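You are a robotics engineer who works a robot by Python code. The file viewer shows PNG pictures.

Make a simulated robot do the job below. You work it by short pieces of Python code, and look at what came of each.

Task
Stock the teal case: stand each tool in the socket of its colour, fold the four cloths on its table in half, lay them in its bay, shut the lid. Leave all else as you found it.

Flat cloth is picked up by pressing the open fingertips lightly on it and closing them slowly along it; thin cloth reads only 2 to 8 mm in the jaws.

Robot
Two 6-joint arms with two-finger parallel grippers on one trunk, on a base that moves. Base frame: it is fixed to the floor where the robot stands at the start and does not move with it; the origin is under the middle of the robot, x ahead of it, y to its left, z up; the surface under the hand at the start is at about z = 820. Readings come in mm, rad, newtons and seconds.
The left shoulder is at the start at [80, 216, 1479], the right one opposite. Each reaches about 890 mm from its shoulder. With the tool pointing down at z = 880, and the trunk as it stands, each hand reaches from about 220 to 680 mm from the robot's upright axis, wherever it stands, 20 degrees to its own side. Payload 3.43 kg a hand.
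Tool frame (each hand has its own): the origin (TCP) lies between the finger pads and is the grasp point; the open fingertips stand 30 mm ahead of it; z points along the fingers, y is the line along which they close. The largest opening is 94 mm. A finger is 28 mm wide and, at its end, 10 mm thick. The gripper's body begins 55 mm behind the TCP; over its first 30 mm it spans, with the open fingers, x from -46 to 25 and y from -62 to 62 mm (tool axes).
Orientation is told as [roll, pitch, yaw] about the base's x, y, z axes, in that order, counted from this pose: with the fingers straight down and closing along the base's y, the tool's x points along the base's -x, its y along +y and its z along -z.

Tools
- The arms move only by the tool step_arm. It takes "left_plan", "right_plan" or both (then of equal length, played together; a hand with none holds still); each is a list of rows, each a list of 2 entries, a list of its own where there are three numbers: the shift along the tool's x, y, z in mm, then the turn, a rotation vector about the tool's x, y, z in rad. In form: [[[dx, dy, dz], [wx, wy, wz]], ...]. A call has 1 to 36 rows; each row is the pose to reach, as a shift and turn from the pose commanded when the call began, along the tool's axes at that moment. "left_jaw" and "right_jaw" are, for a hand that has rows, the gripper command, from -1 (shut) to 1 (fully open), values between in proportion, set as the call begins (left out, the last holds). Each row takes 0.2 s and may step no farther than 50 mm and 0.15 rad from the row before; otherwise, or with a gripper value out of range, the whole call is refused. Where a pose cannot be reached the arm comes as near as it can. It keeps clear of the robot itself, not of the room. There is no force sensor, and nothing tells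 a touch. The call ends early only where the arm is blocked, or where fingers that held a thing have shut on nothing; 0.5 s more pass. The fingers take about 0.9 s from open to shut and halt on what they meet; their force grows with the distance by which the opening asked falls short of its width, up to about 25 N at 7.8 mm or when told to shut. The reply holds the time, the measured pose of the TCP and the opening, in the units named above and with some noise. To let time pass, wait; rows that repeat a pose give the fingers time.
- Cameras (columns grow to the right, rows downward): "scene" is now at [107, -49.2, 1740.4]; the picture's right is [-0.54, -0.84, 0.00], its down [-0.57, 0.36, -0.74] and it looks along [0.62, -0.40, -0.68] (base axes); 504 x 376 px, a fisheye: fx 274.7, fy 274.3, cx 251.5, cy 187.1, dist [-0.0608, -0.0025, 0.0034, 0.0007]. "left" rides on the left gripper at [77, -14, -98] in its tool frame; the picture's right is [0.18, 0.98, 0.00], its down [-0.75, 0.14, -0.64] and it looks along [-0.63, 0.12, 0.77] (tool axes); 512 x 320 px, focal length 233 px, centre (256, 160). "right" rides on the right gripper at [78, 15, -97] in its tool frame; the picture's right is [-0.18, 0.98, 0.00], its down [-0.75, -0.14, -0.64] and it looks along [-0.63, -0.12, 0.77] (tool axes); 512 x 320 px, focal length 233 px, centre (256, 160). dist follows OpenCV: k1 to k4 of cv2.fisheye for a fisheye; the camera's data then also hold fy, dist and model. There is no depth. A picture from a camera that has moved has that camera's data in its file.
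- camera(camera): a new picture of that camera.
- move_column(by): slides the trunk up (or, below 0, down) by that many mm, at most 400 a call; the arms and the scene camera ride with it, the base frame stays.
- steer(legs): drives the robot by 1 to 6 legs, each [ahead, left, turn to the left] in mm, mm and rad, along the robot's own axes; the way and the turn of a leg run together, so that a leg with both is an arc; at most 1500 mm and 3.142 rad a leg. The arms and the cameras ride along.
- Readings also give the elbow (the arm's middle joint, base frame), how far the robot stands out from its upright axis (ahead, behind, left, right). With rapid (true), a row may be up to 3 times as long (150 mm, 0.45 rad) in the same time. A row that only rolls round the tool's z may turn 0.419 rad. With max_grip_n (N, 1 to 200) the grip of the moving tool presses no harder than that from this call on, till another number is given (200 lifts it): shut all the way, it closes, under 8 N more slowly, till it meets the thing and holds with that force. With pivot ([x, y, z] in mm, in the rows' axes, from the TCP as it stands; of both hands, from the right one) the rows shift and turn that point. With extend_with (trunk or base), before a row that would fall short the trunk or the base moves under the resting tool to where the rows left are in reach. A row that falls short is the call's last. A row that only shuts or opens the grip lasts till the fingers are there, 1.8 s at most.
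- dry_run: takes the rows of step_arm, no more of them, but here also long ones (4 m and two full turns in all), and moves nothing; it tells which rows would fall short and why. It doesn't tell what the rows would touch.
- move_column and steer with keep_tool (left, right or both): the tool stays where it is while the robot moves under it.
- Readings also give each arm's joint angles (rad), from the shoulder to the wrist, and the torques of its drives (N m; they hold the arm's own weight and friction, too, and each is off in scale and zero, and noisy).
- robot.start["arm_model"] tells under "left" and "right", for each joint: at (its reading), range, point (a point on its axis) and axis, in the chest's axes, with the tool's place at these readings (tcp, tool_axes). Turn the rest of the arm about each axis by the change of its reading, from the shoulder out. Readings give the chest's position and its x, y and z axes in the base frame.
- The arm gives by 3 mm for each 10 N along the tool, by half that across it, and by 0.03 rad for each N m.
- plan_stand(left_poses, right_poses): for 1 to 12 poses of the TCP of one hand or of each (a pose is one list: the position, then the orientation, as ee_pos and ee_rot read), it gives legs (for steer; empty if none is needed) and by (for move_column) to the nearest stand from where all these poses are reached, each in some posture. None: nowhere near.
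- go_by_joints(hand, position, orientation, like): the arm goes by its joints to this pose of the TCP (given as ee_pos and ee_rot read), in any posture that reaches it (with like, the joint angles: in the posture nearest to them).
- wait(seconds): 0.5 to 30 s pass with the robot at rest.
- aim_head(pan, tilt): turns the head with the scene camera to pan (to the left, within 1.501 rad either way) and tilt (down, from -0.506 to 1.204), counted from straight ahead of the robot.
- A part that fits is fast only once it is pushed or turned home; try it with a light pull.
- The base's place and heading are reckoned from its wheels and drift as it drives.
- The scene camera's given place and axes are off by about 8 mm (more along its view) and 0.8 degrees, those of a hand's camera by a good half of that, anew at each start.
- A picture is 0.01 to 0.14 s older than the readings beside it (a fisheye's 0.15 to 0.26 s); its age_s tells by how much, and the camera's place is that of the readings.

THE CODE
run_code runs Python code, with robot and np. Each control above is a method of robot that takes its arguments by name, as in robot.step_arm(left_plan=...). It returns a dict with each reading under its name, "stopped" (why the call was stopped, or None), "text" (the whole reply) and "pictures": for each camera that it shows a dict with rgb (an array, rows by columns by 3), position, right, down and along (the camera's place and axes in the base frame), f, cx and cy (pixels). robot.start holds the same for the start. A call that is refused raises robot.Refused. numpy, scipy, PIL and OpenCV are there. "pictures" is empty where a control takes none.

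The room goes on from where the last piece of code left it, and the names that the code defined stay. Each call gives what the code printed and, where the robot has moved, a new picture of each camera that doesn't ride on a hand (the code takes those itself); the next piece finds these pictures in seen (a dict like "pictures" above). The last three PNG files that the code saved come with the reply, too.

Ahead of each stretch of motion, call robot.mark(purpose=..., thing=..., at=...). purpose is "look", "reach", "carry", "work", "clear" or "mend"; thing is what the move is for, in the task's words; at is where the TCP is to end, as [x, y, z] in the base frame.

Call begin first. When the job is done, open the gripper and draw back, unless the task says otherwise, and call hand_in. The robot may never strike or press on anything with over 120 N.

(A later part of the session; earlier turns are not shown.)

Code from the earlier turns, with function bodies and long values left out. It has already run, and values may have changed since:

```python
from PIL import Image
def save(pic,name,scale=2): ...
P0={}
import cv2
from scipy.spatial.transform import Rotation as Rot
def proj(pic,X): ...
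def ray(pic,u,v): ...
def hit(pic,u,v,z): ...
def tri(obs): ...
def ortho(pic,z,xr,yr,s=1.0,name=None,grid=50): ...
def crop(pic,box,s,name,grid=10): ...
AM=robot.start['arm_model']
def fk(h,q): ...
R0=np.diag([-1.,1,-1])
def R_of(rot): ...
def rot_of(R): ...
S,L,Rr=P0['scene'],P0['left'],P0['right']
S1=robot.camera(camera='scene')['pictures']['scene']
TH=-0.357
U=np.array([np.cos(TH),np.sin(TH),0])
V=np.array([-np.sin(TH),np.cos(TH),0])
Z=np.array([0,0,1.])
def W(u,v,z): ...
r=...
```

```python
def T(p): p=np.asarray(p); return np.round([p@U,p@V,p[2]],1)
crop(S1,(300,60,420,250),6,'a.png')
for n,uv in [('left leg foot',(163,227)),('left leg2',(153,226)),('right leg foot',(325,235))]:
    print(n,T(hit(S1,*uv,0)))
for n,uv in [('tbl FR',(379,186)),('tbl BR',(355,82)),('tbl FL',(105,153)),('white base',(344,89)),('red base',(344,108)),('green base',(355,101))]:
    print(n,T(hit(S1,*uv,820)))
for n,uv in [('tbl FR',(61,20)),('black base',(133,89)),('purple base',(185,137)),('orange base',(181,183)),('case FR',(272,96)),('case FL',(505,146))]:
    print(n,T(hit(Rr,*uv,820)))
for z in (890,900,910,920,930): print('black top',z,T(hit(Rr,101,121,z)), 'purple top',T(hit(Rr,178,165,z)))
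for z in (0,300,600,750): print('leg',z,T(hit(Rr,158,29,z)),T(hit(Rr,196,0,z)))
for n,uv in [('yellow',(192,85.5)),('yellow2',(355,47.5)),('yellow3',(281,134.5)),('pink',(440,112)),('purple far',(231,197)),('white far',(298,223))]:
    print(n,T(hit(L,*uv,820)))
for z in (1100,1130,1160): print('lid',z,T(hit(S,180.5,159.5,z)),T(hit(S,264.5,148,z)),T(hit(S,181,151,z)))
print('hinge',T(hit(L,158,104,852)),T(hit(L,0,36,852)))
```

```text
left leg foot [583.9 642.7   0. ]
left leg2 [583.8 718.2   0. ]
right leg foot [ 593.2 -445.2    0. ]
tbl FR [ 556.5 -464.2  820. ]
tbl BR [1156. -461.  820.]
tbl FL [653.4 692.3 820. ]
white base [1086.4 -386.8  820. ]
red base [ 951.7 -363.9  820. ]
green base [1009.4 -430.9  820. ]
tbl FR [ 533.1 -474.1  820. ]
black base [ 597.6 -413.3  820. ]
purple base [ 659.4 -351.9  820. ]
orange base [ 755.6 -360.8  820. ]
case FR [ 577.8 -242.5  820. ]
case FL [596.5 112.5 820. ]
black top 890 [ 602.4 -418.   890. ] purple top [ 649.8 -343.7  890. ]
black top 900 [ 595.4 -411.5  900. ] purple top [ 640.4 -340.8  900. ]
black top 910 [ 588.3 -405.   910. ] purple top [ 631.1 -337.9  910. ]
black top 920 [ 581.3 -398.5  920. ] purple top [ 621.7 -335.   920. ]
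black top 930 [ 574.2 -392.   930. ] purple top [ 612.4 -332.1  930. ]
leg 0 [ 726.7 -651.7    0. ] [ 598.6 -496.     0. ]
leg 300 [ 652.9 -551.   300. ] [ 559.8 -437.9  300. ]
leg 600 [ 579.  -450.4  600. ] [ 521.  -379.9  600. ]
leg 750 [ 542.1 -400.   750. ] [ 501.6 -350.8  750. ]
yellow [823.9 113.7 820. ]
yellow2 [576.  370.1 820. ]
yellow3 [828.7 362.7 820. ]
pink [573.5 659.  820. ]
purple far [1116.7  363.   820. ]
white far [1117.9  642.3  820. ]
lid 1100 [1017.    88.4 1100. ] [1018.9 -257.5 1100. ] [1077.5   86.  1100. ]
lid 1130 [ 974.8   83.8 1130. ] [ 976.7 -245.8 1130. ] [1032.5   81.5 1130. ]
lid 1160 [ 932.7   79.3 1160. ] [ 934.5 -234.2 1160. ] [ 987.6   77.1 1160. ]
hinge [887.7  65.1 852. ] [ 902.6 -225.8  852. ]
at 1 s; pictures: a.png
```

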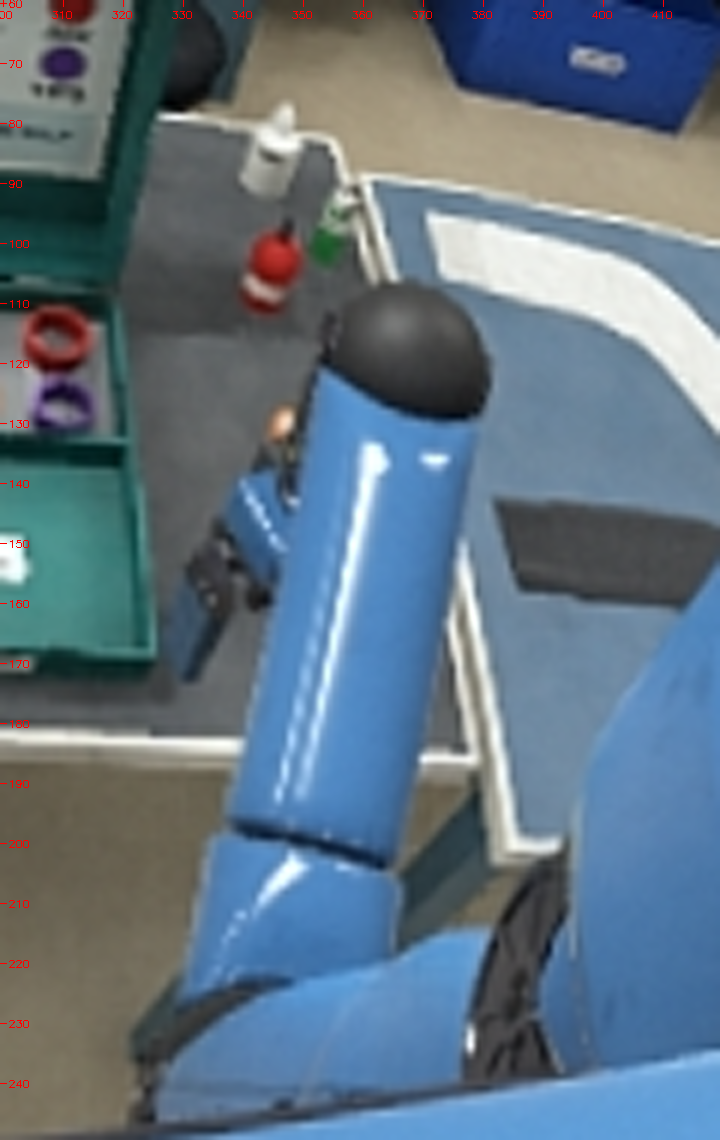

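```python
from scipy.spatial.transform import Slerp
ST=dict(robot.start); CMD={}
def upd(r):
    global ST
    ST={k:v for k,v in r.items() if k!='pictures'}; return r
def meas(h,st=None):
    st=st or ST
    return np.array(st[h+'_ee_pos'],float),R_of(st[h+'_ee_rot'])
def sync(*hs):
    for h in hs or ('left','right'): CMD[h]=meas(h)
sync()
def Rt(yaw=0,tilt=0,roll=0):
    # yaw from table normal; tilt>0: fingers point ahead-down; roll: about the fingers
    return Rot.from_euler('z',TH+yaw).as_matrix()@Rot.from_euler('y',-tilt).as_matrix()@R0@Rot.from_euler('z',roll).as_matrix()
def dense(start,wps,blend):
    P=[np.array(start[0],float)]+[np.array(w[0],float) for w in wps]
    Rs=[start[1]]
    for w in wps: Rs.append(w[1] if len(w)>1 and w[1] is not None else Rs[-1])
    pts=[P[0]]; ks=[0.]
    for i in range(1,len(P)):
        if i<len(P)-1 and blend>0:
            a=P[i-1]-P[i]; b=P[i+1]-P[i]; la=np.linalg.norm(a); lb=np.linalg.norm(b)
            d=min(blend,0.45*la,0.45*lb)
            if d>1:
                A=P[i]+a/la*d; B=P[i]+b/lb*d; ka=i-d/la; kb=i+d/lb
                for t in np.linspace(0,1,15):
                    pts.append((1-t)**2*A+2*t*(1-t)*P[i]+t*t*B); ks.append((1-t)**2*ka+2*t*(1-t)*i+t*t*kb)
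                continue
        pts.append(P[i]); ks.append(float(i))
    pts=np.array(pts); ks=np.array(ks)
    kk=np.linspace(0,len(P)-1,200*(len(P)-1)+1)
    pp=np.stack([np.interp(kk,ks,pts[:,j]) for j in range(3)],1)
    rr=Slerp(np.arange(len(P)),Rot.from_matrix(np.array(Rs)))(kk)
    return pp,rr
def path(start,wps,v=42,w=0.12,blend=40,n=None,vend=None):
    pp,rr=dense(start,wps,blend)
    dl=np.linalg.norm(np.diff(pp,axis=0),axis=1); da=(rr[:-1].inv()*rr[1:]).magnitude()
    c=np.concatenate([[0],np.cumsum(np.maximum(np.maximum(dl/v,da/w),1e-9))]); Ltot=c[-1]
    N=n or max(1,int(np.ceil(Ltot+1.0)))
    wt=np.ones(N)
    if N>=3: wt[0]=0.55; wt[-1]=0.45
    s=np.cumsum(wt)/wt.sum()*Ltot
    idx=np.interp(s,c,np.arange(len(c)))
    sl=Slerp(np.arange(len(c)),rr)
    return [(np.array([np.interp(i,np.arange(len(c)),pp[:,j]) for j in range(3)]),sl(min(i,len(c)-1)).as_matrix()) for i in idx]
def rows(h,poses):
    p0,Rc=CMD[h]
    return [[[float(x) for x in Rc.T@(p-p0)],[float(x) for x in Rot.from_matrix(Rc.T@R).as_rotvec()]] for p,R in poses]
def report(hs=('left','right')):
    for h in hs:
        p,R=meas(h); e=p-CMD[h][0]
        print(h,'uvz',T(p),'err',T(e),'rerr',np.round(Rot.from_matrix(R@CMD[h][1].T).as_rotvec(),3),'open',ST[h+'_opening'],'q',ST[h+'_joint angles'],'elb',T(ST[h+'_elbow']))
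    print('t',ST['time_s'],'stopped',ST['stopped'],'chest',T(ST['chest position']))
def jaw(mm): return float(np.clip(mm/47.0-1,-1,1))
def play(left=None,right=None,lj=None,rj=None,quiet=False,**kw):
    a={}; n=max(len(left or []),len(right or [])); hs=[]
    for h,ps,j in (('left',left,lj),('right',right,rj)):
        if ps:
            ps=list(ps)+[ps[-1]]*(n-len(ps)); a[h+'_plan']=rows(h,ps); hs.append((h,ps[-1]))
            if j is not None: a[h+'_jaw']=jaw(j)
    r=upd(robot.step_arm(**a,**kw))
    for h,p in hs: CMD[h]=p
    if r['stopped']: print('STOPPED',r['text'])
    if not quiet: report([h for h,_ in hs])
    return r
def go(h,wps,j=None,v=42,w=0.12,blend=40,**kw):
    ps=path(CMD[h],wps,v,w,blend)
    return play(**{h:ps,h[0]+'j':j},**kw)
def dry(left=None,right=None):
    a={}
    n=max(len(left or []),len(right or []))
    for h,ps in (('left',left),('right',right)):
        if ps: a[h+'_plan']=rows(h,list(ps)+[ps[-1]]*(n-len(ps)))
    return robot.dry_run(**a)['text']
PICS=[]
def snap(c,tag=''):
    r=robot.camera(camera=c); p=dict(r['pictures'][c]); p['cam']=c; p['tag']=tag
    p['st']={k:v for k,v in r.items() if k not in('pictures','text')}
    PICS.append(p); p['id']=len(PICS)-1
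    return p
ps=path(CMD['left'],[([360,300,1150],R0)])
print(len(ps),dry(left=ps))
robot.mark(purpose="reach",thing="ready place above the cloths",at=[360,300,1150])
r=play(left=ps)
print(r['text'])
L1=snap('left','L1'); R1=snap('right','R1'); print(L1['st'].keys())
d=W(315,-60,0)[:2]-np.array(ST['robot x, y, heading'][:2]); th=TH
c,s=np.cos(-th/2),np.sin(-th/2); al=np.array([[c,-s],[s,c]])@d/(np.sin(th/2)/(th/2))
print(al)
robot.mark(purpose="reach",thing="tools beside the teal case",at=[float(x) for x in W(722,-501,1000)])
r=upd(robot.steer(legs=[[float(al[0]),float(al[1]),th]])); print(r['text']); sync(); report()
S2=snap('scene','S2'); L2=snap('left','L2'); R2=snap('right','R2')
save(S2,'a.png',3); save(L2,'b.png'); save(R2,'c.png')
```

```text
13 left hand would fall short: row 1, 2, 3, 4, 5, 6, 7, 8, 9, 10, 11, 12, 13 (row 1: joint 5 at its end (1 is at the shoulder); short by 20.0 mm and 0.0 rad; no clear posture reaches the last pose from here; it does with the base 0.0 mm ahead and -450.0 to the left; with extend_with the robot looks for a place from which the rows are in reach)
left uvz [ 636.6  170.9 1235.8] err [ 404.1 -235.9   85.8] rerr [ 0.    -0.     0.002] open 94.0 q [-0.45, 1.075, 0.0, 0.935, 0.0, -2.012, 0.45] elb [ 334.7  198.5 1339. ]
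t 1.7 stopped None chest [   0.5    0.1 1479. ]
time_s: 1.7
left_ee_pos: [656.2, -62.3, 1235.8]
left_ee_rot: [0.0, 0.0, 0.002]
left_opening: 94.0
left_joint angles: [-0.45, 1.075, 0.0, 0.935, 0.0, -2.012, 0.45]
left_joint torques: [-0.32, 24.34, -0.44, 8.0, 0.04, -0.1, -0.01]
left_elbow: [383.0, 69.0, 1339.0]
left hand out of reach, approached as far as the arm can: row 1 (row 1: joint 5 at its end (1 is at the shoulder); short by 20.0 mm and 0.0 rad)
right_ee_pos: [407.3, -441.1, 999.2]
right_ee_rot: [0.0, 0.002, -0.002]
right_opening: 94.0
right_joint angles: [0.604, 0.141, 0.0, 1.796, 0.0, -1.937, -0.602]
right_joint torques: [-0.28, 12.23, -0.26, 7.44, 0.12, 0.07, 0.08]
right_elbow: [152.0, -265.0, 1125.0]
left joints allow a turn about the tool's z of: [3.316, -2.443]
trunk travel left (down, up): [-811.0, 29.0]
robot x, y, heading: [1.0, 0.1, 0.0]
stands out: [710.0, 330.0, 310.0, 500.0]
chest position: [0.5, -0.1, 1479.0]
chest axes: [[1.0, 0.0, -0.0003], [0.0, 1.0, 0.0001], [0.0003, -0.0001, 1.0]]
head pan, tilt: [-0.3, 1.122]
dict_keys(['stopped', 'taken'])
[ 299.966 -115.866]
time_s: 5.4
left_ee_pos: [870.5, -450.4, 1236.0]
left_ee_rot: [0.0, 0.0, -0.347]
left_opening: 94.0
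left_joint angles: [-0.449, 1.075, 0.0, 0.934, 0.0, -2.011, 0.45]
left_joint torques: [-1.77, 25.21, -0.78, 7.11, 0.06, -0.16, -0.02]
left_elbow: [660.0, -234.0, 1340.0]
right_ee_pos: [506.4, -721.3, 1000.2]
right_ee_rot: [0.0, 0.0, -0.351]
right_opening: 94.0
right_joint angles: [0.604, 0.14, 0.0, 1.798, 0.0, -1.939, -0.602]
right_joint torques: [-0.25, 11.73, 0.46, 7.48, 0.13, 0.08, 0.06]
right_elbow: [328.0, -469.0, 1125.0]
trunk travel left (down, up): [-811.0, 29.0]
robot x, y, heading: [275.3, -169.5, -0.349]
stands out: [710.0, 380.0, 380.0, 500.0]
chest position: [275.1, -167.7, 1479.0]
chest axes: [[0.9396, -0.3423, 0.0007], [0.3423, 0.9396, -0.0002], [-0.0006, 0.0004, 1.0]]
head pan, tilt: [-0.3, 1.121]
left uvz [ 973.  -117.8 1236. ] err [0. 0. 0.] rerr [0. 0. 0.] open 94.0 q [-0.449, 1.075, 0.0, 0.934, 0.0, -2.011, 0.45] elb [ 700.2   11.4 1340. ]
right uvz [ 726.5 -498.9 1000.2] err [0. 0. 0.] rerr [0. 0. 0.] open 94.0 q [0.604, 0.14, 0.0, 1.798, 0.0, -1.939, -0.602] elb [ 471.2 -324.8 1125. ]
t 5.4 stopped None chest [ 316.4  -61.  1479. ]
at 5 s; pictures: scene, a.png, b.png, c.png
```

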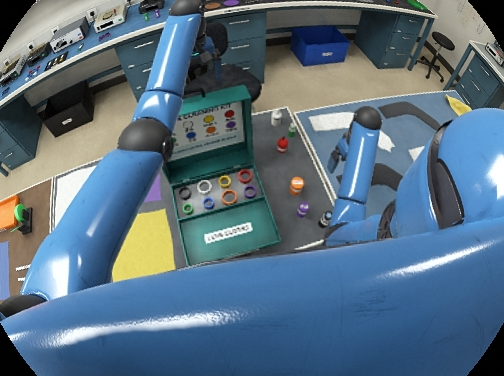

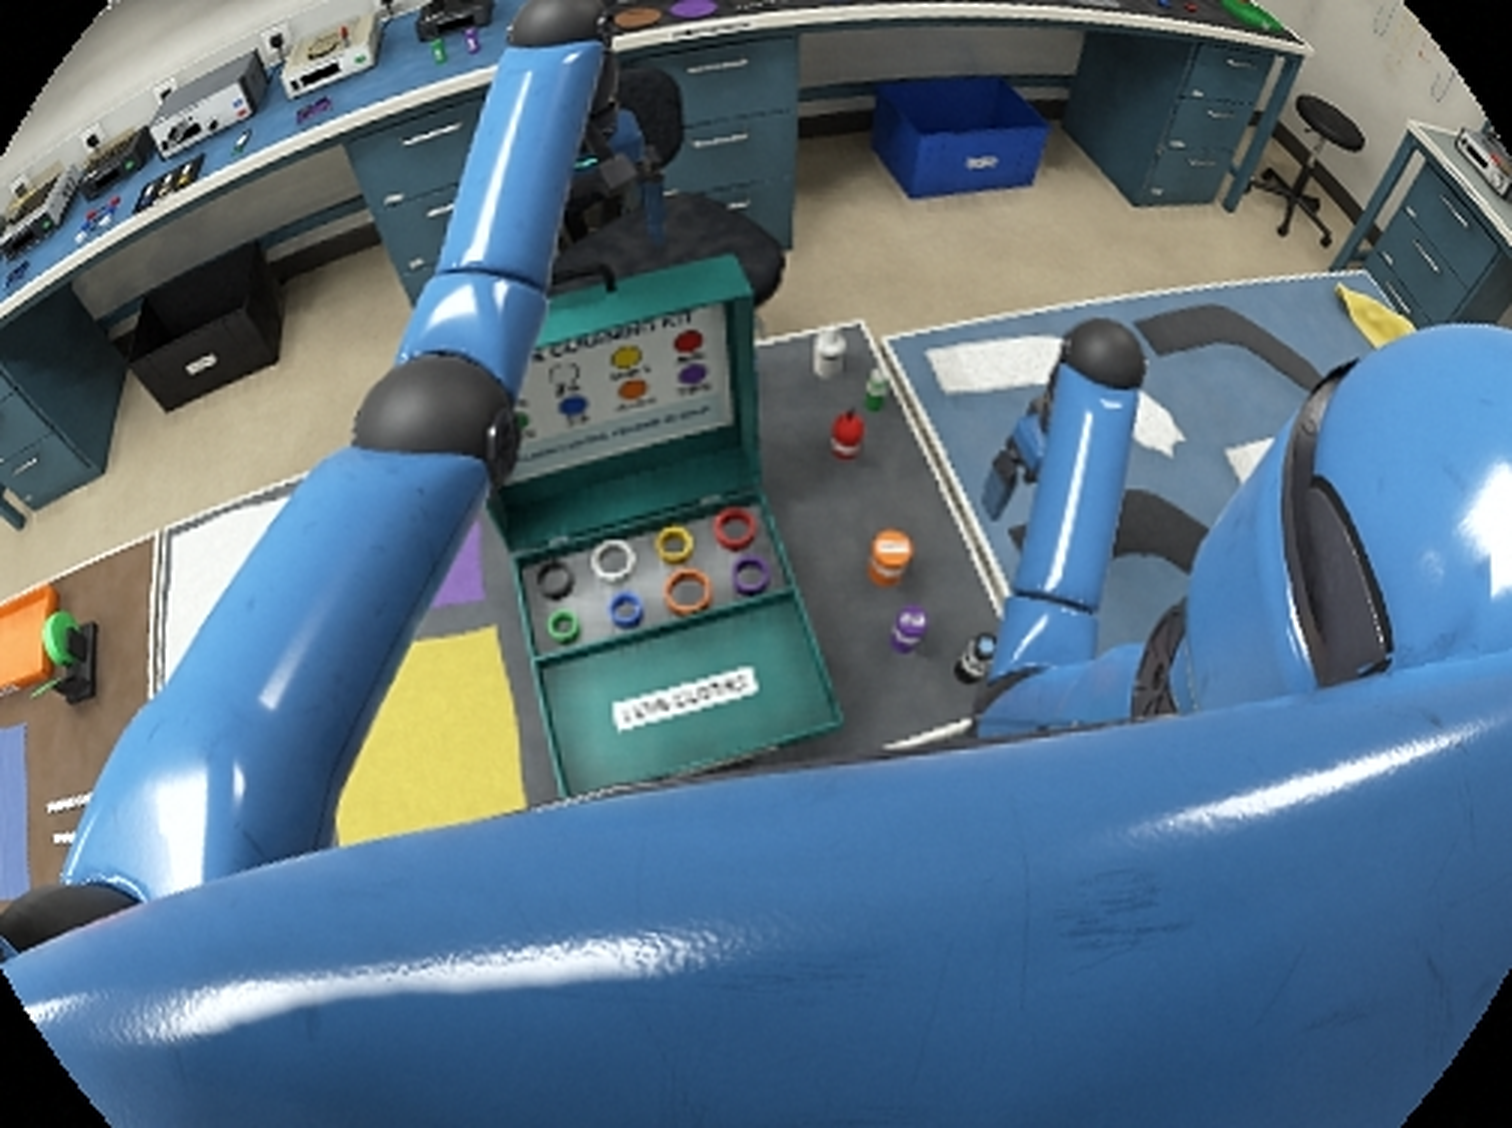

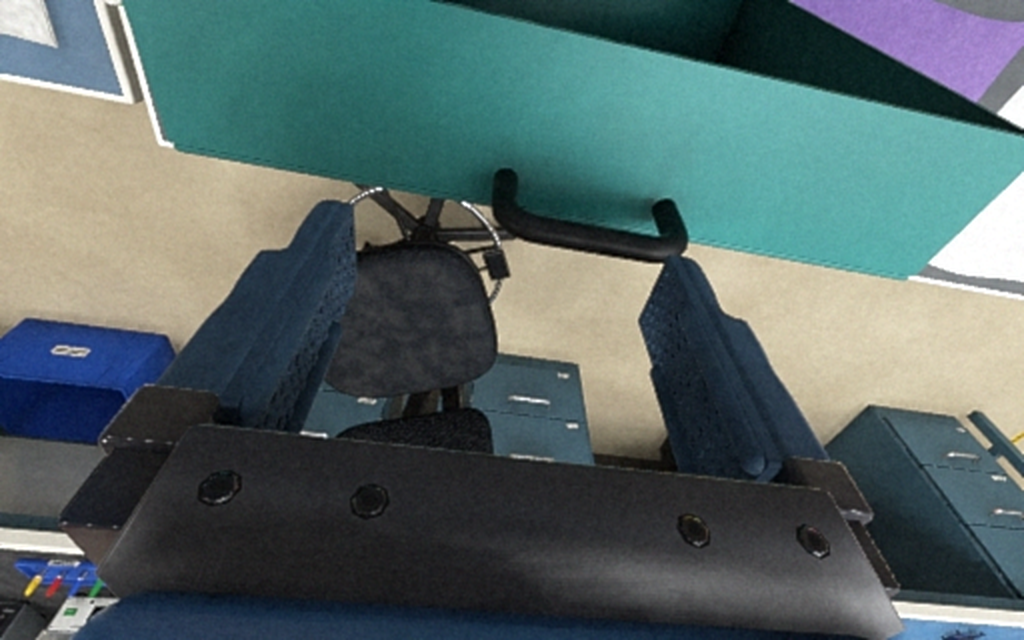

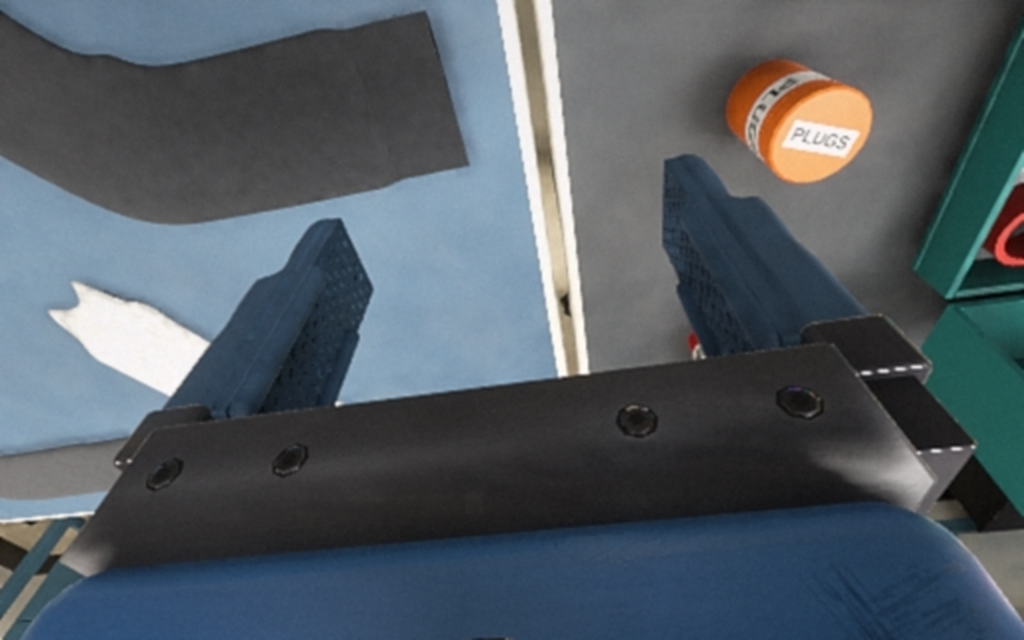

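```python
from scipy.optimize import least_squares
def snap(c,tag=''):
    r=robot.camera(camera=c); p=dict(r['pictures'][c]); p['cam']=c; p['tag']=tag
    p['st']=dict(ST); PICS.append(p); p['id']=len(PICS)-1
    return p
for p in (S2,L2,R2): p['st']=dict(ST)
ACT=[0,1,3,4,5,6]
def chest(st=None):
    st=st or ST
    return np.array(st['chest position'],float),np.array(st['chest axes'],float).T
def ik(h,p,R,q0=None,ch=None):
    c,C=ch or chest(); pl=C.T@(np.asarray(p)-c); Rl=C.T@R
    q=np.array(q0 if q0 is not None else ST[h+'_joint angles'],float)
    rg=np.array(AM[h]['range'])[ACT]
    def f(x):
        qq=q.copy(); qq[ACT]=x; t,Rr_,_=fk(h,qq)
        return np.concatenate([t-pl,200*Rot.from_matrix(Rr_@Rl.T).as_rotvec()])
    s=least_squares(f,np.clip(q[ACT],rg[:,0]+1e-4,rg[:,1]-1e-4),bounds=(rg[:,0],rg[:,1]),xtol=1e-6,max_nfev=40)
    q[ACT]=s.x; pts=fk(h,q)[2]@C.T+c
    return q,np.linalg.norm(s.fun),pts
def chk(h,ps,ch=None,q0=None,verbose=True):
    q=q0; out=[]
    for p,R in ps:
        q,e,pts=ik(h,p,R,q,ch); out.append((q.copy(),e,pts))
        if verbose: print(T(p),'q',np.round(q[ACT],2),'e %.1f'%e,'elb',T(pts[3]),'wr',T(pts[5]))
    return out
_play=play
def play(left=None,right=None,lj=None,rj=None,check=True,**kw):
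    if check:
        t=dry(left,right)
        if 'every row is in reach' not in t or 'fall short' in t: raise RuntimeError('dry: '+t)
    r=_play(left,right,lj,rj,**kw)
    if r['stopped'] or 'out of reach' in r['text'] or 'blocked' in r['text']:
        print(r['text']); raise RuntimeError('move ended early')
    return r
print('handle L',tri([(L2,333,103),(S2,182,100)]) )
print('handle R',T(tri([(L2,252,88),(S2,203.5,97)])[0]),T(tri([(L2,252,88),(S,229.5,144.5)])[0]),T(tri([(L2,333,103),(S,212.5,147)])[0]))
print('handle top R',T(tri([(L2,254,112),(S,228,138.5)])[0]),T(tri([(L2,339,124),(S,213,141)])[0]))
print('lid outer corners',T(tri([(L2,87,73),(S,261,140.5)])[0]),T(tri([(L2,457,139),(S,181,151)])[0]),T(tri([(L2,87,73),(S2,245,85.5)])[0]))
print('orange top',T(tri([(R2,409,66),(S2,297.3,181.5)])[0]))
for n,uv in [('white',(275.5,121)),('green',(291.5,133.5)),('red',(281.5,148)),('orange',(295,189)),('purple',(301.5,212.5)),('black',(323,222.5))]:
    print(n,T(hit(S2,*uv,820)))
ps=path(CMD['left'],[(W(800,60,1270),Rt(0,0.4)),(W(680,270,1080),Rt(0,0.3))],blend=80)
o=chk('left',ps); print(dry(left=ps))
crop(S2,(250,95,350,240),8,'a.png')
```

```text
handle L (array([ 888.43 , -387.909, 1170.244]), [array([6.3, 7.6]), array([2.3, 1.2])])
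handle R [ 966.6 -115.2 1166.2] [ 964.6 -115.2 1172. ] [ 970.   -49.8 1163.8]
handle top R [ 972.6 -112.  1193.4] [ 973.8  -52.1 1188.5]
lid outer corners [ 971.7 -232.  1172.9] [ 982.6   74.9 1159. ] [ 969.7 -230.8 1176.5]
orange top [ 758.6 -353.   872.8]
white [1088.2 -389.7  820. ]
green [1007.6 -430.7  820. ]
red [ 951.  -365.9  820. ]
orange [ 768.8 -352.8  820. ]
purple [ 676.4 -343.2  820. ]
black [ 617.5 -403.9  820. ]
[ 958.1 -102.5 1238.9] q [-0.44  1.01  1.05 -0.02 -2.01  0.44] e 18.2 elb [ 690.8   18.1 1318.1] wr [ 960.5 -107.  1435.9]
[ 931.   -74.6 1244.3] q [-0.43  0.82  1.41 -0.05 -2.01  0.4 ] e 41.7 elb [ 659.7   36.7 1259.8] wr [ 909.9  -75.1 1424.6]
[ 903.9  -46.8 1249.6] q [-0.41  0.66  1.7  -0.09 -2.01  0.35] e 54.2 elb [ 625.7   56.1 1216. ] wr [ 855.   -42.4 1416.1]
[ 876.9  -19.  1254.9] q [-0.39  0.53  1.93 -0.12 -2.01  0.31] e 60.6 elb [ 594.4   73.8 1185.9] wr [ 805.7  -12.4 1410. ]
[ 849.8    8.9 1260. ] q [-0.37  0.42  2.12 -0.15 -2.01  0.26] e 63.1 elb [ 564.9   90.6 1163.9] wr [ 760.8   16.  1405.5]
[ 823.6   37.9 1260. ] q [-0.33  0.32  2.28 -0.16 -2.01  0.21] e 60.4 elb [ 535.6  107.5 1146.9] wr [ 720.9   44.5 1399.9]
[ 799.7   67.8 1251.7] q [-0.28  0.22  2.4  -0.14 -2.01  0.17] e 53.5 elb [ 506.7  124.2 1134.1] wr [ 689.4   73.3 1391.6]
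[ 779.6   96.9 1235. ] q [-0.2   0.14  2.46 -0.09 -2.01  0.12] e 50.7 elb [ 479.2  138.8 1125.3] wr [ 670.9  101.5 1378.5]
[ 763.4  124.1 1212. ] q [-0.11  0.07  2.49 -0.05 -2.01  0.07] e 42.8 elb [ 454.9  148.8 1120.1] wr [ 660.   126.8 1364.4]
[ 748.1  150.9 1187.8] q [-0.02  0.01  2.5  -0.01 -2.01  0.01] e 33.3 elb [ 433.5  154.7 1117.1] wr [ 652.2  151.3 1350.4]
[ 732.8  177.7 1163.6] q [ 0.08 -0.05  2.49  0.03 -2.01 -0.06] e 23.4 elb [ 415.3  157.  1115.5] wr [ 645.7  176.3 1336.4]
[ 717.5  204.4 1139.3] q [ 0.18 -0.08  2.47  0.07 -2.01 -0.15] e 13.5 elb [ 400.9  156.5 1115. ] wr [ 640.2  202.5 1322. ]
[ 702.2  231.2 1115.1] q [ 0.29 -0.11  2.44  0.1  -2.01 -0.24] e 3.8 elb [ 390.8  154.1 1115. ] wr [ 635.1  230.3 1306.8]
[ 686.9  258.  1090.9] q [ 0.41 -0.15  2.4   0.13 -1.97 -0.35] e 0.0 elb [ 378.5  148.1 1115.4] wr [ 625.3  258.  1286.4]
[ 680.  270. 1080.] q [ 0.46 -0.17  2.38  0.14 -1.94 -0.4 ] e 0.0 elb [ 373.   144.2 1115.7] wr [ 619.5  270.1 1275.9]
left hand would fall short: row 1, 2, 3, 4, 5, 6, 7, 8, 9, 10, 11, 12, 13, 14, 15 (row 1: joint 5 at its end (1 is at the shoulder); short by 21.0 mm and 0.035 rad; another posture of the arm reaches the last pose; with extend_with the robot looks for a place from which the rows are in reach)
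at 5 s; pictures: scene, a.png
```

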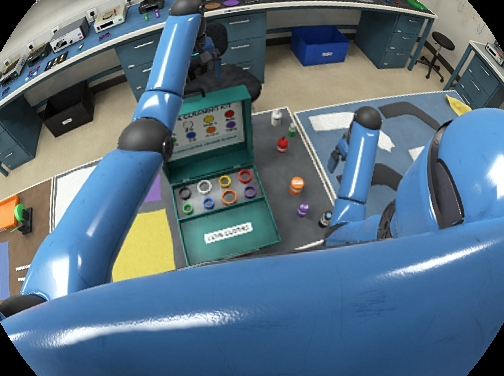

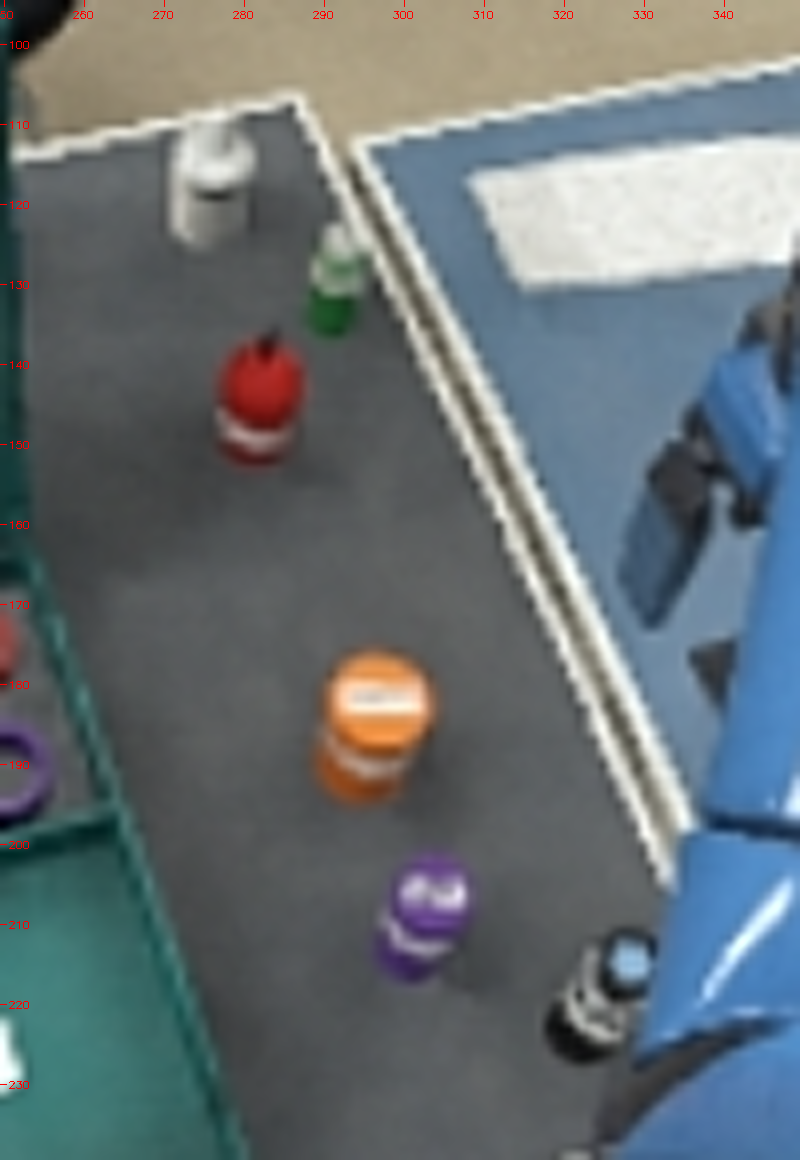

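```python
def jpath(h,qs,n):
    c,C=chest(); qs=[np.array(ST[h+'_joint angles'])]+[np.array(q,float) for q in qs]
    from scipy.interpolate import PchipInterpolator
    f=PchipInterpolator(np.arange(len(qs)),np.array(qs)); out=[]
    for k in np.linspace(0,len(qs)-1,n+1)[1:]:
        t,R,_=fk(h,f(k)); out.append((C@t+c,C@R))
    return out
wl=jpath('left',[[-0.3,0.95,0,1.25,0,-1.85,0.3],[0.15,0.45,0,1.9,0,-1.8,-0.1],[0.55,0.05,0,2.25,0,-1.85,-0.3]],12)
psl=path(CMD['left'],wl,blend=0)
o=chk('left',psl); print(len(psl),dry(left=psl))
c,C=chest(); ch=(c-[0,0,140],C)
for n,u,v in [('black',600,-410),('purple',660,-348),('orange',760,-353),('red',951,-366),('green',1008,-431),('white',1088,-390),('sk',828,25),('sr',835,-190),('sg',770,25),('sp',775,-190)]:
    for tl in (0.3,0.52):
        print(n,tl)
        chk('right',[(W(u,v,875),Rt(0,tl)),(W(u,v,985),Rt(0,tl))],ch=ch)
```

```text
[ 983.5 -116.4 1242.9] q [-0.44  1.07  0.97 -0.   -1.97  0.44] e 0.0 elb [ 699.    14.9 1337.4] wr [ 971.6 -111.  1447.5]
[1004.7  -99.5 1252.6] q [-0.4   1.04  1.06 -0.   -1.91  0.4 ] e 0.0 elb [ 699.9   27.8 1327.4] wr [ 970.7  -85.4 1454.3]
[1022.9  -64.  1259.5] q [-0.34  0.99  1.17 -0.   -1.87  0.34] e 0.0 elb [ 699.2   48.9 1310.7] wr [ 968.1  -45.  1456.1]
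[1031.9  -24.8 1262.4] q [-0.28  0.93  1.28 -0.   -1.85  0.28] e 0.0 elb [ 695.4   70.2 1292.8] wr [ 961.3   -5.  1453.8]
[1033.5   15.9 1258.2] q [-0.22  0.87  1.38 -0.   -1.83  0.22] e 0.0 elb [ 688.2   91.2 1273.8] wr [ 951.9   33.7 1445.4]
[1026.6   54.9 1248.7] q [-0.17  0.8   1.48 -0.   -1.83  0.17] e 0.0 elb [ 676.7  110.3 1253.6] wr [ 938.1   68.6 1433.1]
[1019.    93.8 1238.8] q [-0.11  0.74  1.56 -0.   -1.82  0.11] e 0.0 elb [ 664.1  128.8 1235.8] wr [ 924.1  103.2 1420.2]
[1003.8  130.1 1228. ] q [-0.05  0.67  1.65 -0.   -1.82  0.06] e 0.0 elb [ 647.7  144.7 1217.7] wr [ 904.8  133.9 1407.5]
[ 987.9  166.2 1217.1] q [ 0.01  0.6   1.73 -0.   -1.81  0.01] e 0.0 elb [ 630.1  159.5 1201.6] wr [ 885.1  164.2 1394.5]
[ 967.4  199.6 1206.1] q [ 0.07  0.53  1.81 -0.   -1.81 -0.04] e 0.0 elb [ 610.5  171.9 1186.5] wr [ 862.7  191.3 1382.2]
[ 944.8  231.8 1194.9] q [ 0.13  0.47  1.88 -0.   -1.8  -0.09] e 0.0 elb [ 589.7  182.4 1172.9] wr [ 839.2  217.  1370. ]
[ 918.8  261.1 1183.6] q [ 0.19  0.4   1.95 -0.   -1.8  -0.13] e 0.0 elb [ 567.7  190.2 1160.7] wr [ 814.   239.9 1358.5]
[ 891.2  289.1 1172.3] q [ 0.26  0.34  2.01 -0.   -1.8  -0.16] e 0.0 elb [ 545.1  195.8 1150.1] wr [ 788.1  261.4 1347.3]
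[ 859.6  312.4 1161.3] q [ 0.32  0.27  2.08 -0.   -1.81 -0.2 ] e 0.0 elb [ 521.3  198.1 1140.5] wr [ 760.1  278.8 1337.3]
[ 826.5  333.5 1149.9] q [ 0.38  0.21  2.13 -0.   -1.82 -0.23] e 0.0 elb [ 497.6  197.7 1132.4] wr [ 731.8  294.5 1327.5]
[ 791.8  351.6 1138.2] q [ 0.45  0.14  2.19 -0.   -1.83 -0.27] e 0.0 elb [ 474.   194.5 1125.9] wr [ 703.3  308.  1317.9]
[ 755.4  364.3 1124.8] q [ 0.52  0.08  2.23 -0.   -1.84 -0.29] e 0.0 elb [ 451.2  188.  1120.9] wr [ 675.6  318.2 1307.9]
[ 739.   369.9 1118.7] q [ 0.55  0.05  2.25  0.   -1.85 -0.3 ] e 0.0 elb [ 441.4  184.4 1119.2] wr [ 663.2  322.9 1303.3]
18 every row is in reach
black 0.3
[ 600. -410.  875.] q [ 0.77 -0.42  2.35  0.21 -1.71 -0.71] e 0.0 elb [ 314.2 -196.6  993.7] wr [ 539.4 -410.  1070.9]
[ 600. -410.  985.] q [ 0.78 -0.29  2.57  0.25 -2.01 -0.63] e 23.0 elb [ 348.4 -228.1  981.6] wr [ 539.8 -412.9 1158.9]
black 0.52
[ 600. -410.  875.] q [ 0.94 -0.52  2.35  0.41 -1.51 -0.89] e 0.0 elb [ 308.7 -156.6 1006.8] wr [ 498.2 -410.  1052.9]
[ 600. -410.  985.] q [ 0.97 -0.34  2.57  0.49 -1.92 -0.74] e 20.6 elb [ 349.9 -206.3  985. ] wr [ 505.3 -431.6 1150.3]
purple 0.3
[ 660. -348.  875.] q [ 0.35 -0.36  2.31  0.1  -1.67 -0.32] e 0.0 elb [ 308.8 -244.   987.5] wr [ 599.4 -348.  1070.9]
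[ 660. -348.  985.] q [ 0.35 -0.23  2.57  0.11 -2.01 -0.28] e 11.1 elb [ 352.9 -259.8  978.2] wr [ 593.2 -345.8 1170.8]
purple 0.52
[ 660. -348.  875.] q [ 0.43 -0.5   2.34  0.21 -1.37 -0.42] e 0.0 elb [ 270.1 -218.5 1003. ] wr [ 558.2 -348.  1052.9]
[ 660. -348.  985.] q [ 0.45 -0.32  2.57  0.24 -1.79 -0.34] e 17.1 elb [ 327.4 -242.5  983.5] wr [ 571.9 -358.4 1153.9]
orange 0.3
[ 760. -353.  875.] q [ 0.26 -0.09  2.07  0.07 -1.7  -0.23] e 0.0 elb [ 403.9 -277.5  975.1] wr [ 699.4 -353.  1070.9]
[ 760. -353.  985.] q [ 0.26  0.04  2.3   0.08 -2.01 -0.2 ] e 9.8 elb [ 446.5 -288.4  978.6] wr [ 692.3 -351.3 1173.1]
orange 0.52
[ 760. -353.  875.] q [ 0.3  -0.21  2.13  0.14 -1.43 -0.27] e 0.0 elb [ 360.3 -264.8  977.2] wr [ 658.2 -353.  1052.9]
[ 760. -353.  985.] q [ 0.3  -0.07  2.38  0.15 -1.81 -0.22] e 0.0 elb [ 409.9 -279.5  975.3] wr [ 658.2 -353.  1162.9]
red 0.3
[ 951. -366.  875.] q [ 0.19  0.43  1.4   0.05 -1.53 -0.17] e 0.0 elb [ 579.1 -309.1 1025.3] wr [ 890.4 -366.  1070.9]
[ 951. -366.  985.] q [ 0.19  0.52  1.61  0.06 -1.84 -0.16] e 0.0 elb [ 606.5 -314.1 1043.3] wr [ 890.4 -366.  1180.9]
red 0.52
[ 951. -366.  875.] q [ 0.2   0.3   1.53  0.1  -1.33 -0.2 ] e 0.0 elb [ 539.2 -304.1 1004.9] wr [ 849.2 -366.  1052.9]
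[ 951. -366.  985.] q [ 0.2   0.4   1.75  0.1  -1.64 -0.16] e 0.0 elb [ 568.9 -310.1 1019.6] wr [ 849.2 -366.  1162.9]
green 0.3
[1008. -431.  875.] q [ 0.28  0.66  1.01  0.08 -1.38 -0.28] e 0.0 elb [ 639.8 -344.2 1075.9] wr [ 947.4 -431.  1070.9]
[1008. -431.  985.] q [ 0.28  0.71  1.26  0.08 -1.69 -0.25] e 0.0 elb [ 652.6 -347.8 1089.3] wr [ 947.4 -431.  1180.9]
green 0.52
[1008. -431.  875.] q [ 0.3   0.52  1.2   0.16 -1.22 -0.31] e 0.0 elb [ 600.5 -337.8 1043.2] wr [ 906.2 -431.  1052.9]
[1008. -431.  985.] q [ 0.3   0.58  1.44  0.15 -1.52 -0.27] e 0.0 elb [ 617.6 -343.  1056.9] wr [ 906.2 -431.  1162.9]
white 0.3
[1088. -390.  875.] q [ 0.19  1.07  0.22  0.06 -0.97 -0.21] e 7.9 elb [ 727.6 -335.6 1196.9] wr [1017.1 -387.9 1071.8]
[1088. -390.  985.] q [ 0.19  0.97  0.76  0.05 -1.44 -0.18] e 0.0 elb [ 713.1 -333.1 1166.5] wr [1027.5 -390.  1180.9]
white 0.52
[1088. -390.  875.] q [ 0.2   0.8   0.7   0.11 -0.99 -0.23] e 0.0 elb [ 677.9 -330.2 1113. ] wr [ 986.2 -390.  1052.9]
[1088. -390.  985.] q [ 0.2   0.79  1.06  0.1  -1.34 -0.19] e 0.0 elb [ 676.4 -330.  1111.2] wr [ 986.2 -390.  1162.9]
sk 0.3
[828.  25. 875.] q [-0.68  0.36  1.51 -0.19 -1.63  0.65] e 0.0 elb [ 523.6 -173.6 1013.2] wr [ 767.4   25.  1070.8]
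[828.  25. 985.] q [-0.68  0.46  1.71 -0.2  -1.93  0.59] e 0.0 elb [ 548.4 -153.5 1031.1] wr [ 767.4   25.  1180.8]
sk 0.52
[828.  25. 875.] q [-0.73  0.26  1.59 -0.34 -1.46  0.71] e 0.0 elb [ 493.9 -188.   999.2] wr [ 726.2   25.  1052.9]
[828.  25. 985.] q [-0.73  0.36  1.81 -0.35 -1.76  0.6 ] e 0.0 elb [ 517.9 -166.1 1013.5] wr [ 726.2   25.  1162.9]
sr 0.3
[ 835. -190.  875.] q [-0.22  0.12  1.85 -0.07 -1.67  0.21] e 0.0 elb [ 474.5 -258.5  983.7] wr [ 774.4 -190.  1070.9]
[ 835. -190.  985.] q [-0.22  0.25  2.05 -0.07 -2.01  0.18] e 0.0 elb [ 519.3 -248.3  997.1] wr [ 774.4 -190.  1180.9]
sr 0.52
[ 835. -190.  875.] q [-0.24 -0.    1.93 -0.12 -1.42  0.24] e 0.0 elb [ 432.3 -267.2  976.8] wr [ 733.2 -190.  1052.9]
[ 835. -190.  985.] q [-0.24  0.12  2.16 -0.13 -1.77  0.19] e 0.0 elb [ 476.3 -255.9  984.2] wr [ 733.2 -190.  1162.9]
sg 0.3
[770.  25. 875.] q [-0.76  0.24  1.68 -0.21 -1.7   0.72] e 0.0 elb [ 485.9 -191.1  996.2] wr [ 709.4   25.  1070.8]
[770.  25. 985.] q [-0.76  0.35  1.88 -0.23 -2.01  0.65] e 0.9 elb [ 513.4 -164.5 1012.4] wr [ 709.1   24.7 1180.2]
sg 0.52
[770.  25. 875.] q [-0.83  0.15  1.74 -0.38 -1.53  0.78] e 0.0 elb [ 459.2 -207.8  986.8] wr [ 668.2   25.  1052.9]
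[770.  25. 985.] q [-0.83  0.26  1.96 -0.39 -1.84  0.66] e 0.0 elb [ 484.8 -179.4  999.1] wr [ 668.2   25.  1162.9]
sp 0.3
[ 775. -190.  875.] q [-0.26 -0.04  2.03 -0.08 -1.7   0.24] e 0.0 elb [ 419.8 -270.   975.8] wr [ 714.4 -190.  1070.9]
[ 775. -190.  985.] q [-0.26  0.08  2.25 -0.09 -2.01  0.21] e 8.5 elb [ 462.4 -258.5  981.3] wr [ 708.5 -191.5 1174.2]
sp 0.52
[ 775. -190.  875.] q [-0.29 -0.16  2.09 -0.15 -1.43  0.29] e 0.0 elb [ 377.  -282.5  975.7] wr [ 673.2 -190.  1052.9]
[ 775. -190.  985.] q [-0.29 -0.02  2.33 -0.15 -1.81  0.23] e 0.0 elb [ 425.4 -267.4  976.2] wr [ 673.2 -190.  1162.9]
at 5 s; pictures: scene
```

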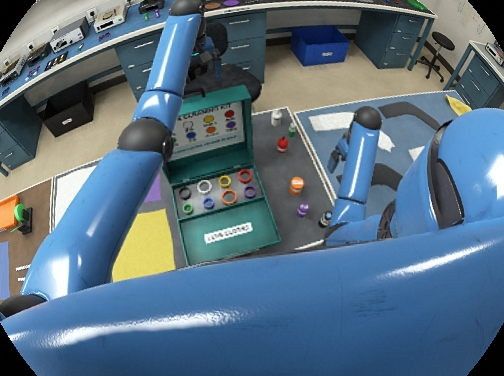

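```python
psr=path(CMD['right'],[(W(655,-425,1015),Rt(0,0.18))],n=9)
robot.mark(purpose="reach",thing="black tool (left hand withdraws from above the lid)",at=[float(x) for x in W(655,-425,1015)])
play(left=psl[:9],right=psr)
L3=snap('left','L3'); R3=snap('right','R3')
psr=path(CMD['right'],[(W(592,-411,975),Rt(0,0.3))],n=9)
robot.mark(purpose="reach",thing="black tool",at=[float(x) for x in W(592,-411,975)])
play(left=psl[9:],right=psr)
L4=snap('left','L4'); R4=snap('right','R4'); S3=snap('scene','S3')
def tile(pics,name,s=2,cols=1):
    ims=[cv2.resize(np.asarray(p['rgb'] if isinstance(p,dict) else p).astype(np.uint8),None,fx=s,fy=s,interpolation=cv2.INTER_CUBIC) for p in pics]
    H=max(i.shape[0] for i in ims); Wd=max(i.shape[1] for i in ims)
    ims=[np.pad(i,((0,H-i.shape[0]),(0,Wd-i.shape[1]),(0,0))) for i in ims]
    while len(ims)%cols: ims.append(np.zeros_like(ims[0]))
    Image.fromarray(np.vstack([np.hstack(ims[i:i+cols]) for i in range(0,len(ims),cols)])).save(name)
tile([L3,L4],'a.png'); tile([R3,R4],'b.png'); save(S3,'c.png',3)
```

```text
left uvz [ 988.4  166.  1216.9] err [ 0.6 -0.2 -0.2] rerr [ 0.     0.001 -0.   ] open 94.0 q [0.01, 0.6, 0.0, 1.737, -0.002, -1.813, 0.007] elb [ 631.   159.6 1201. ]
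right uvz [ 655.9 -425.  1015.3] err [0.9 0.  0.3] rerr [ 0.001 -0.002 -0.004] open 94.0 q [0.604, -0.208, 0.0, 2.213, 0.108, -1.854, -0.555] elb [ 367.2 -254.7 1117. ]
t 8.4 stopped None chest [ 317.8  -61.2 1478.9]
Traceback (most recent call last):
  File "code10", line 8, in <module>
    play(left=psl[9:],right=psr)
    ~~~~^^^^^^^^^^^^^^^^^^^^^^^^
  File "code8", line 32, in play
    if 'every row is in reach' not in t or 'fall short' in t: raise RuntimeError('dry: '+t)
                                                              ^^^^^^^^^^^^^^^^^^^^^^^^^^^^^
RuntimeError: dry: right hand would fall short: row 3, 4, 5, 6, 7, 8, 9 (row 3: the arm would meet the robot's body; short by 6.0 mm and 0.017 rad; no clear posture reaches the last pose from here; it does with the base -71.0 mm ahead and 71.0 to the left; it does with the tool turned by [-0.471, 0.175, -0.157] rad about the base axes; with extend_with the robot looks for a place from which the rows are in reach)
at 8 s; pictures: scene
```

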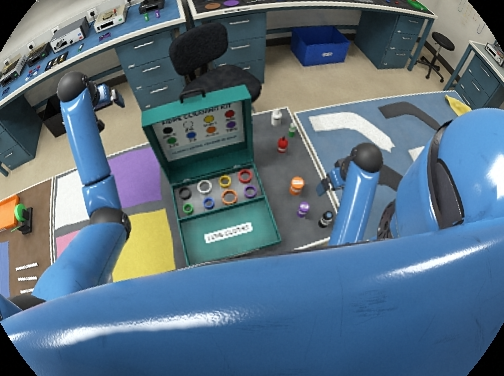

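```python
def tile(pics,name,s=2,cols=1):
    ims=[cv2.resize(np.asarray(p['rgb'] if isinstance(p,dict) else p).astype(np.uint8),None,fx=s,fy=s,interpolation=cv2.INTER_CUBIC) for p in pics]
    H=max(i.shape[0] for i in ims); Wd=max(i.shape[1] for i in ims)
    ims=[np.pad(i,((0,H-i.shape[0]),(0,Wd-i.shape[1]),(0,0))) for i in ims]
    while len(ims)%cols: ims.append(np.zeros_like(ims[0]))
    Image.fromarray(np.vstack([np.hstack(ims[i:i+cols]) for i in range(0,len(ims),cols)])).save(name)
for tl in (0,0.05,0.1,0.15):
    ps=path(CMD['right'],[(W(605,-408,970),Rt(0,tl)),(W(605,-408,875),None)])
    print(tl,dry(right=ps)[:200])
for tl in (0.1,0.2,0.3):
    ps=path(CMD['right'],[(W(665,-348,970),Rt(0,tl)),(W(665,-348,865),None)])
    print('purple',tl,dry(right=ps)[:200])
S3=snap('scene','S3')
save(L3,'a.png'); save(R3,'b.png'); save(S3,'c.png',3)
```

```text
0 right hand would fall short: row 3, 4, 5 (row 3: the arm would meet the robot's body; short by 22.0 mm and 0.017 rad; the last pose is in reach with the trunk moved by -100.0 mm; with extend_with the 
0.05 right hand would fall short: row 2, 3, 4, 5 (row 2: the arm would meet the robot's body; short by 12.0 mm and 0.017 rad; the last pose is in reach with the trunk moved by -150.0 mm; with extend_with t
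0.1 right hand would fall short: row 2, 3, 4, 5 (row 2: the arm would meet the robot's body; short by 25.0 mm and 0.035 rad; no clear posture reaches the last pose from here; it does with the base 0.0 mm 
0.15 right hand would fall short: row 2, 3, 4, 5 (row 2: the arm would meet the robot's body; short by 32.0 mm and 0.017 rad; no clear posture reaches the last pose from here; it does with the base 0.0 mm 
purple 0.1 every row is in reach
purple 0.2 every row is in reach
purple 0.3 every row is in reach
at 8 s; pictures: scene, a.png, b.png, c.png
```

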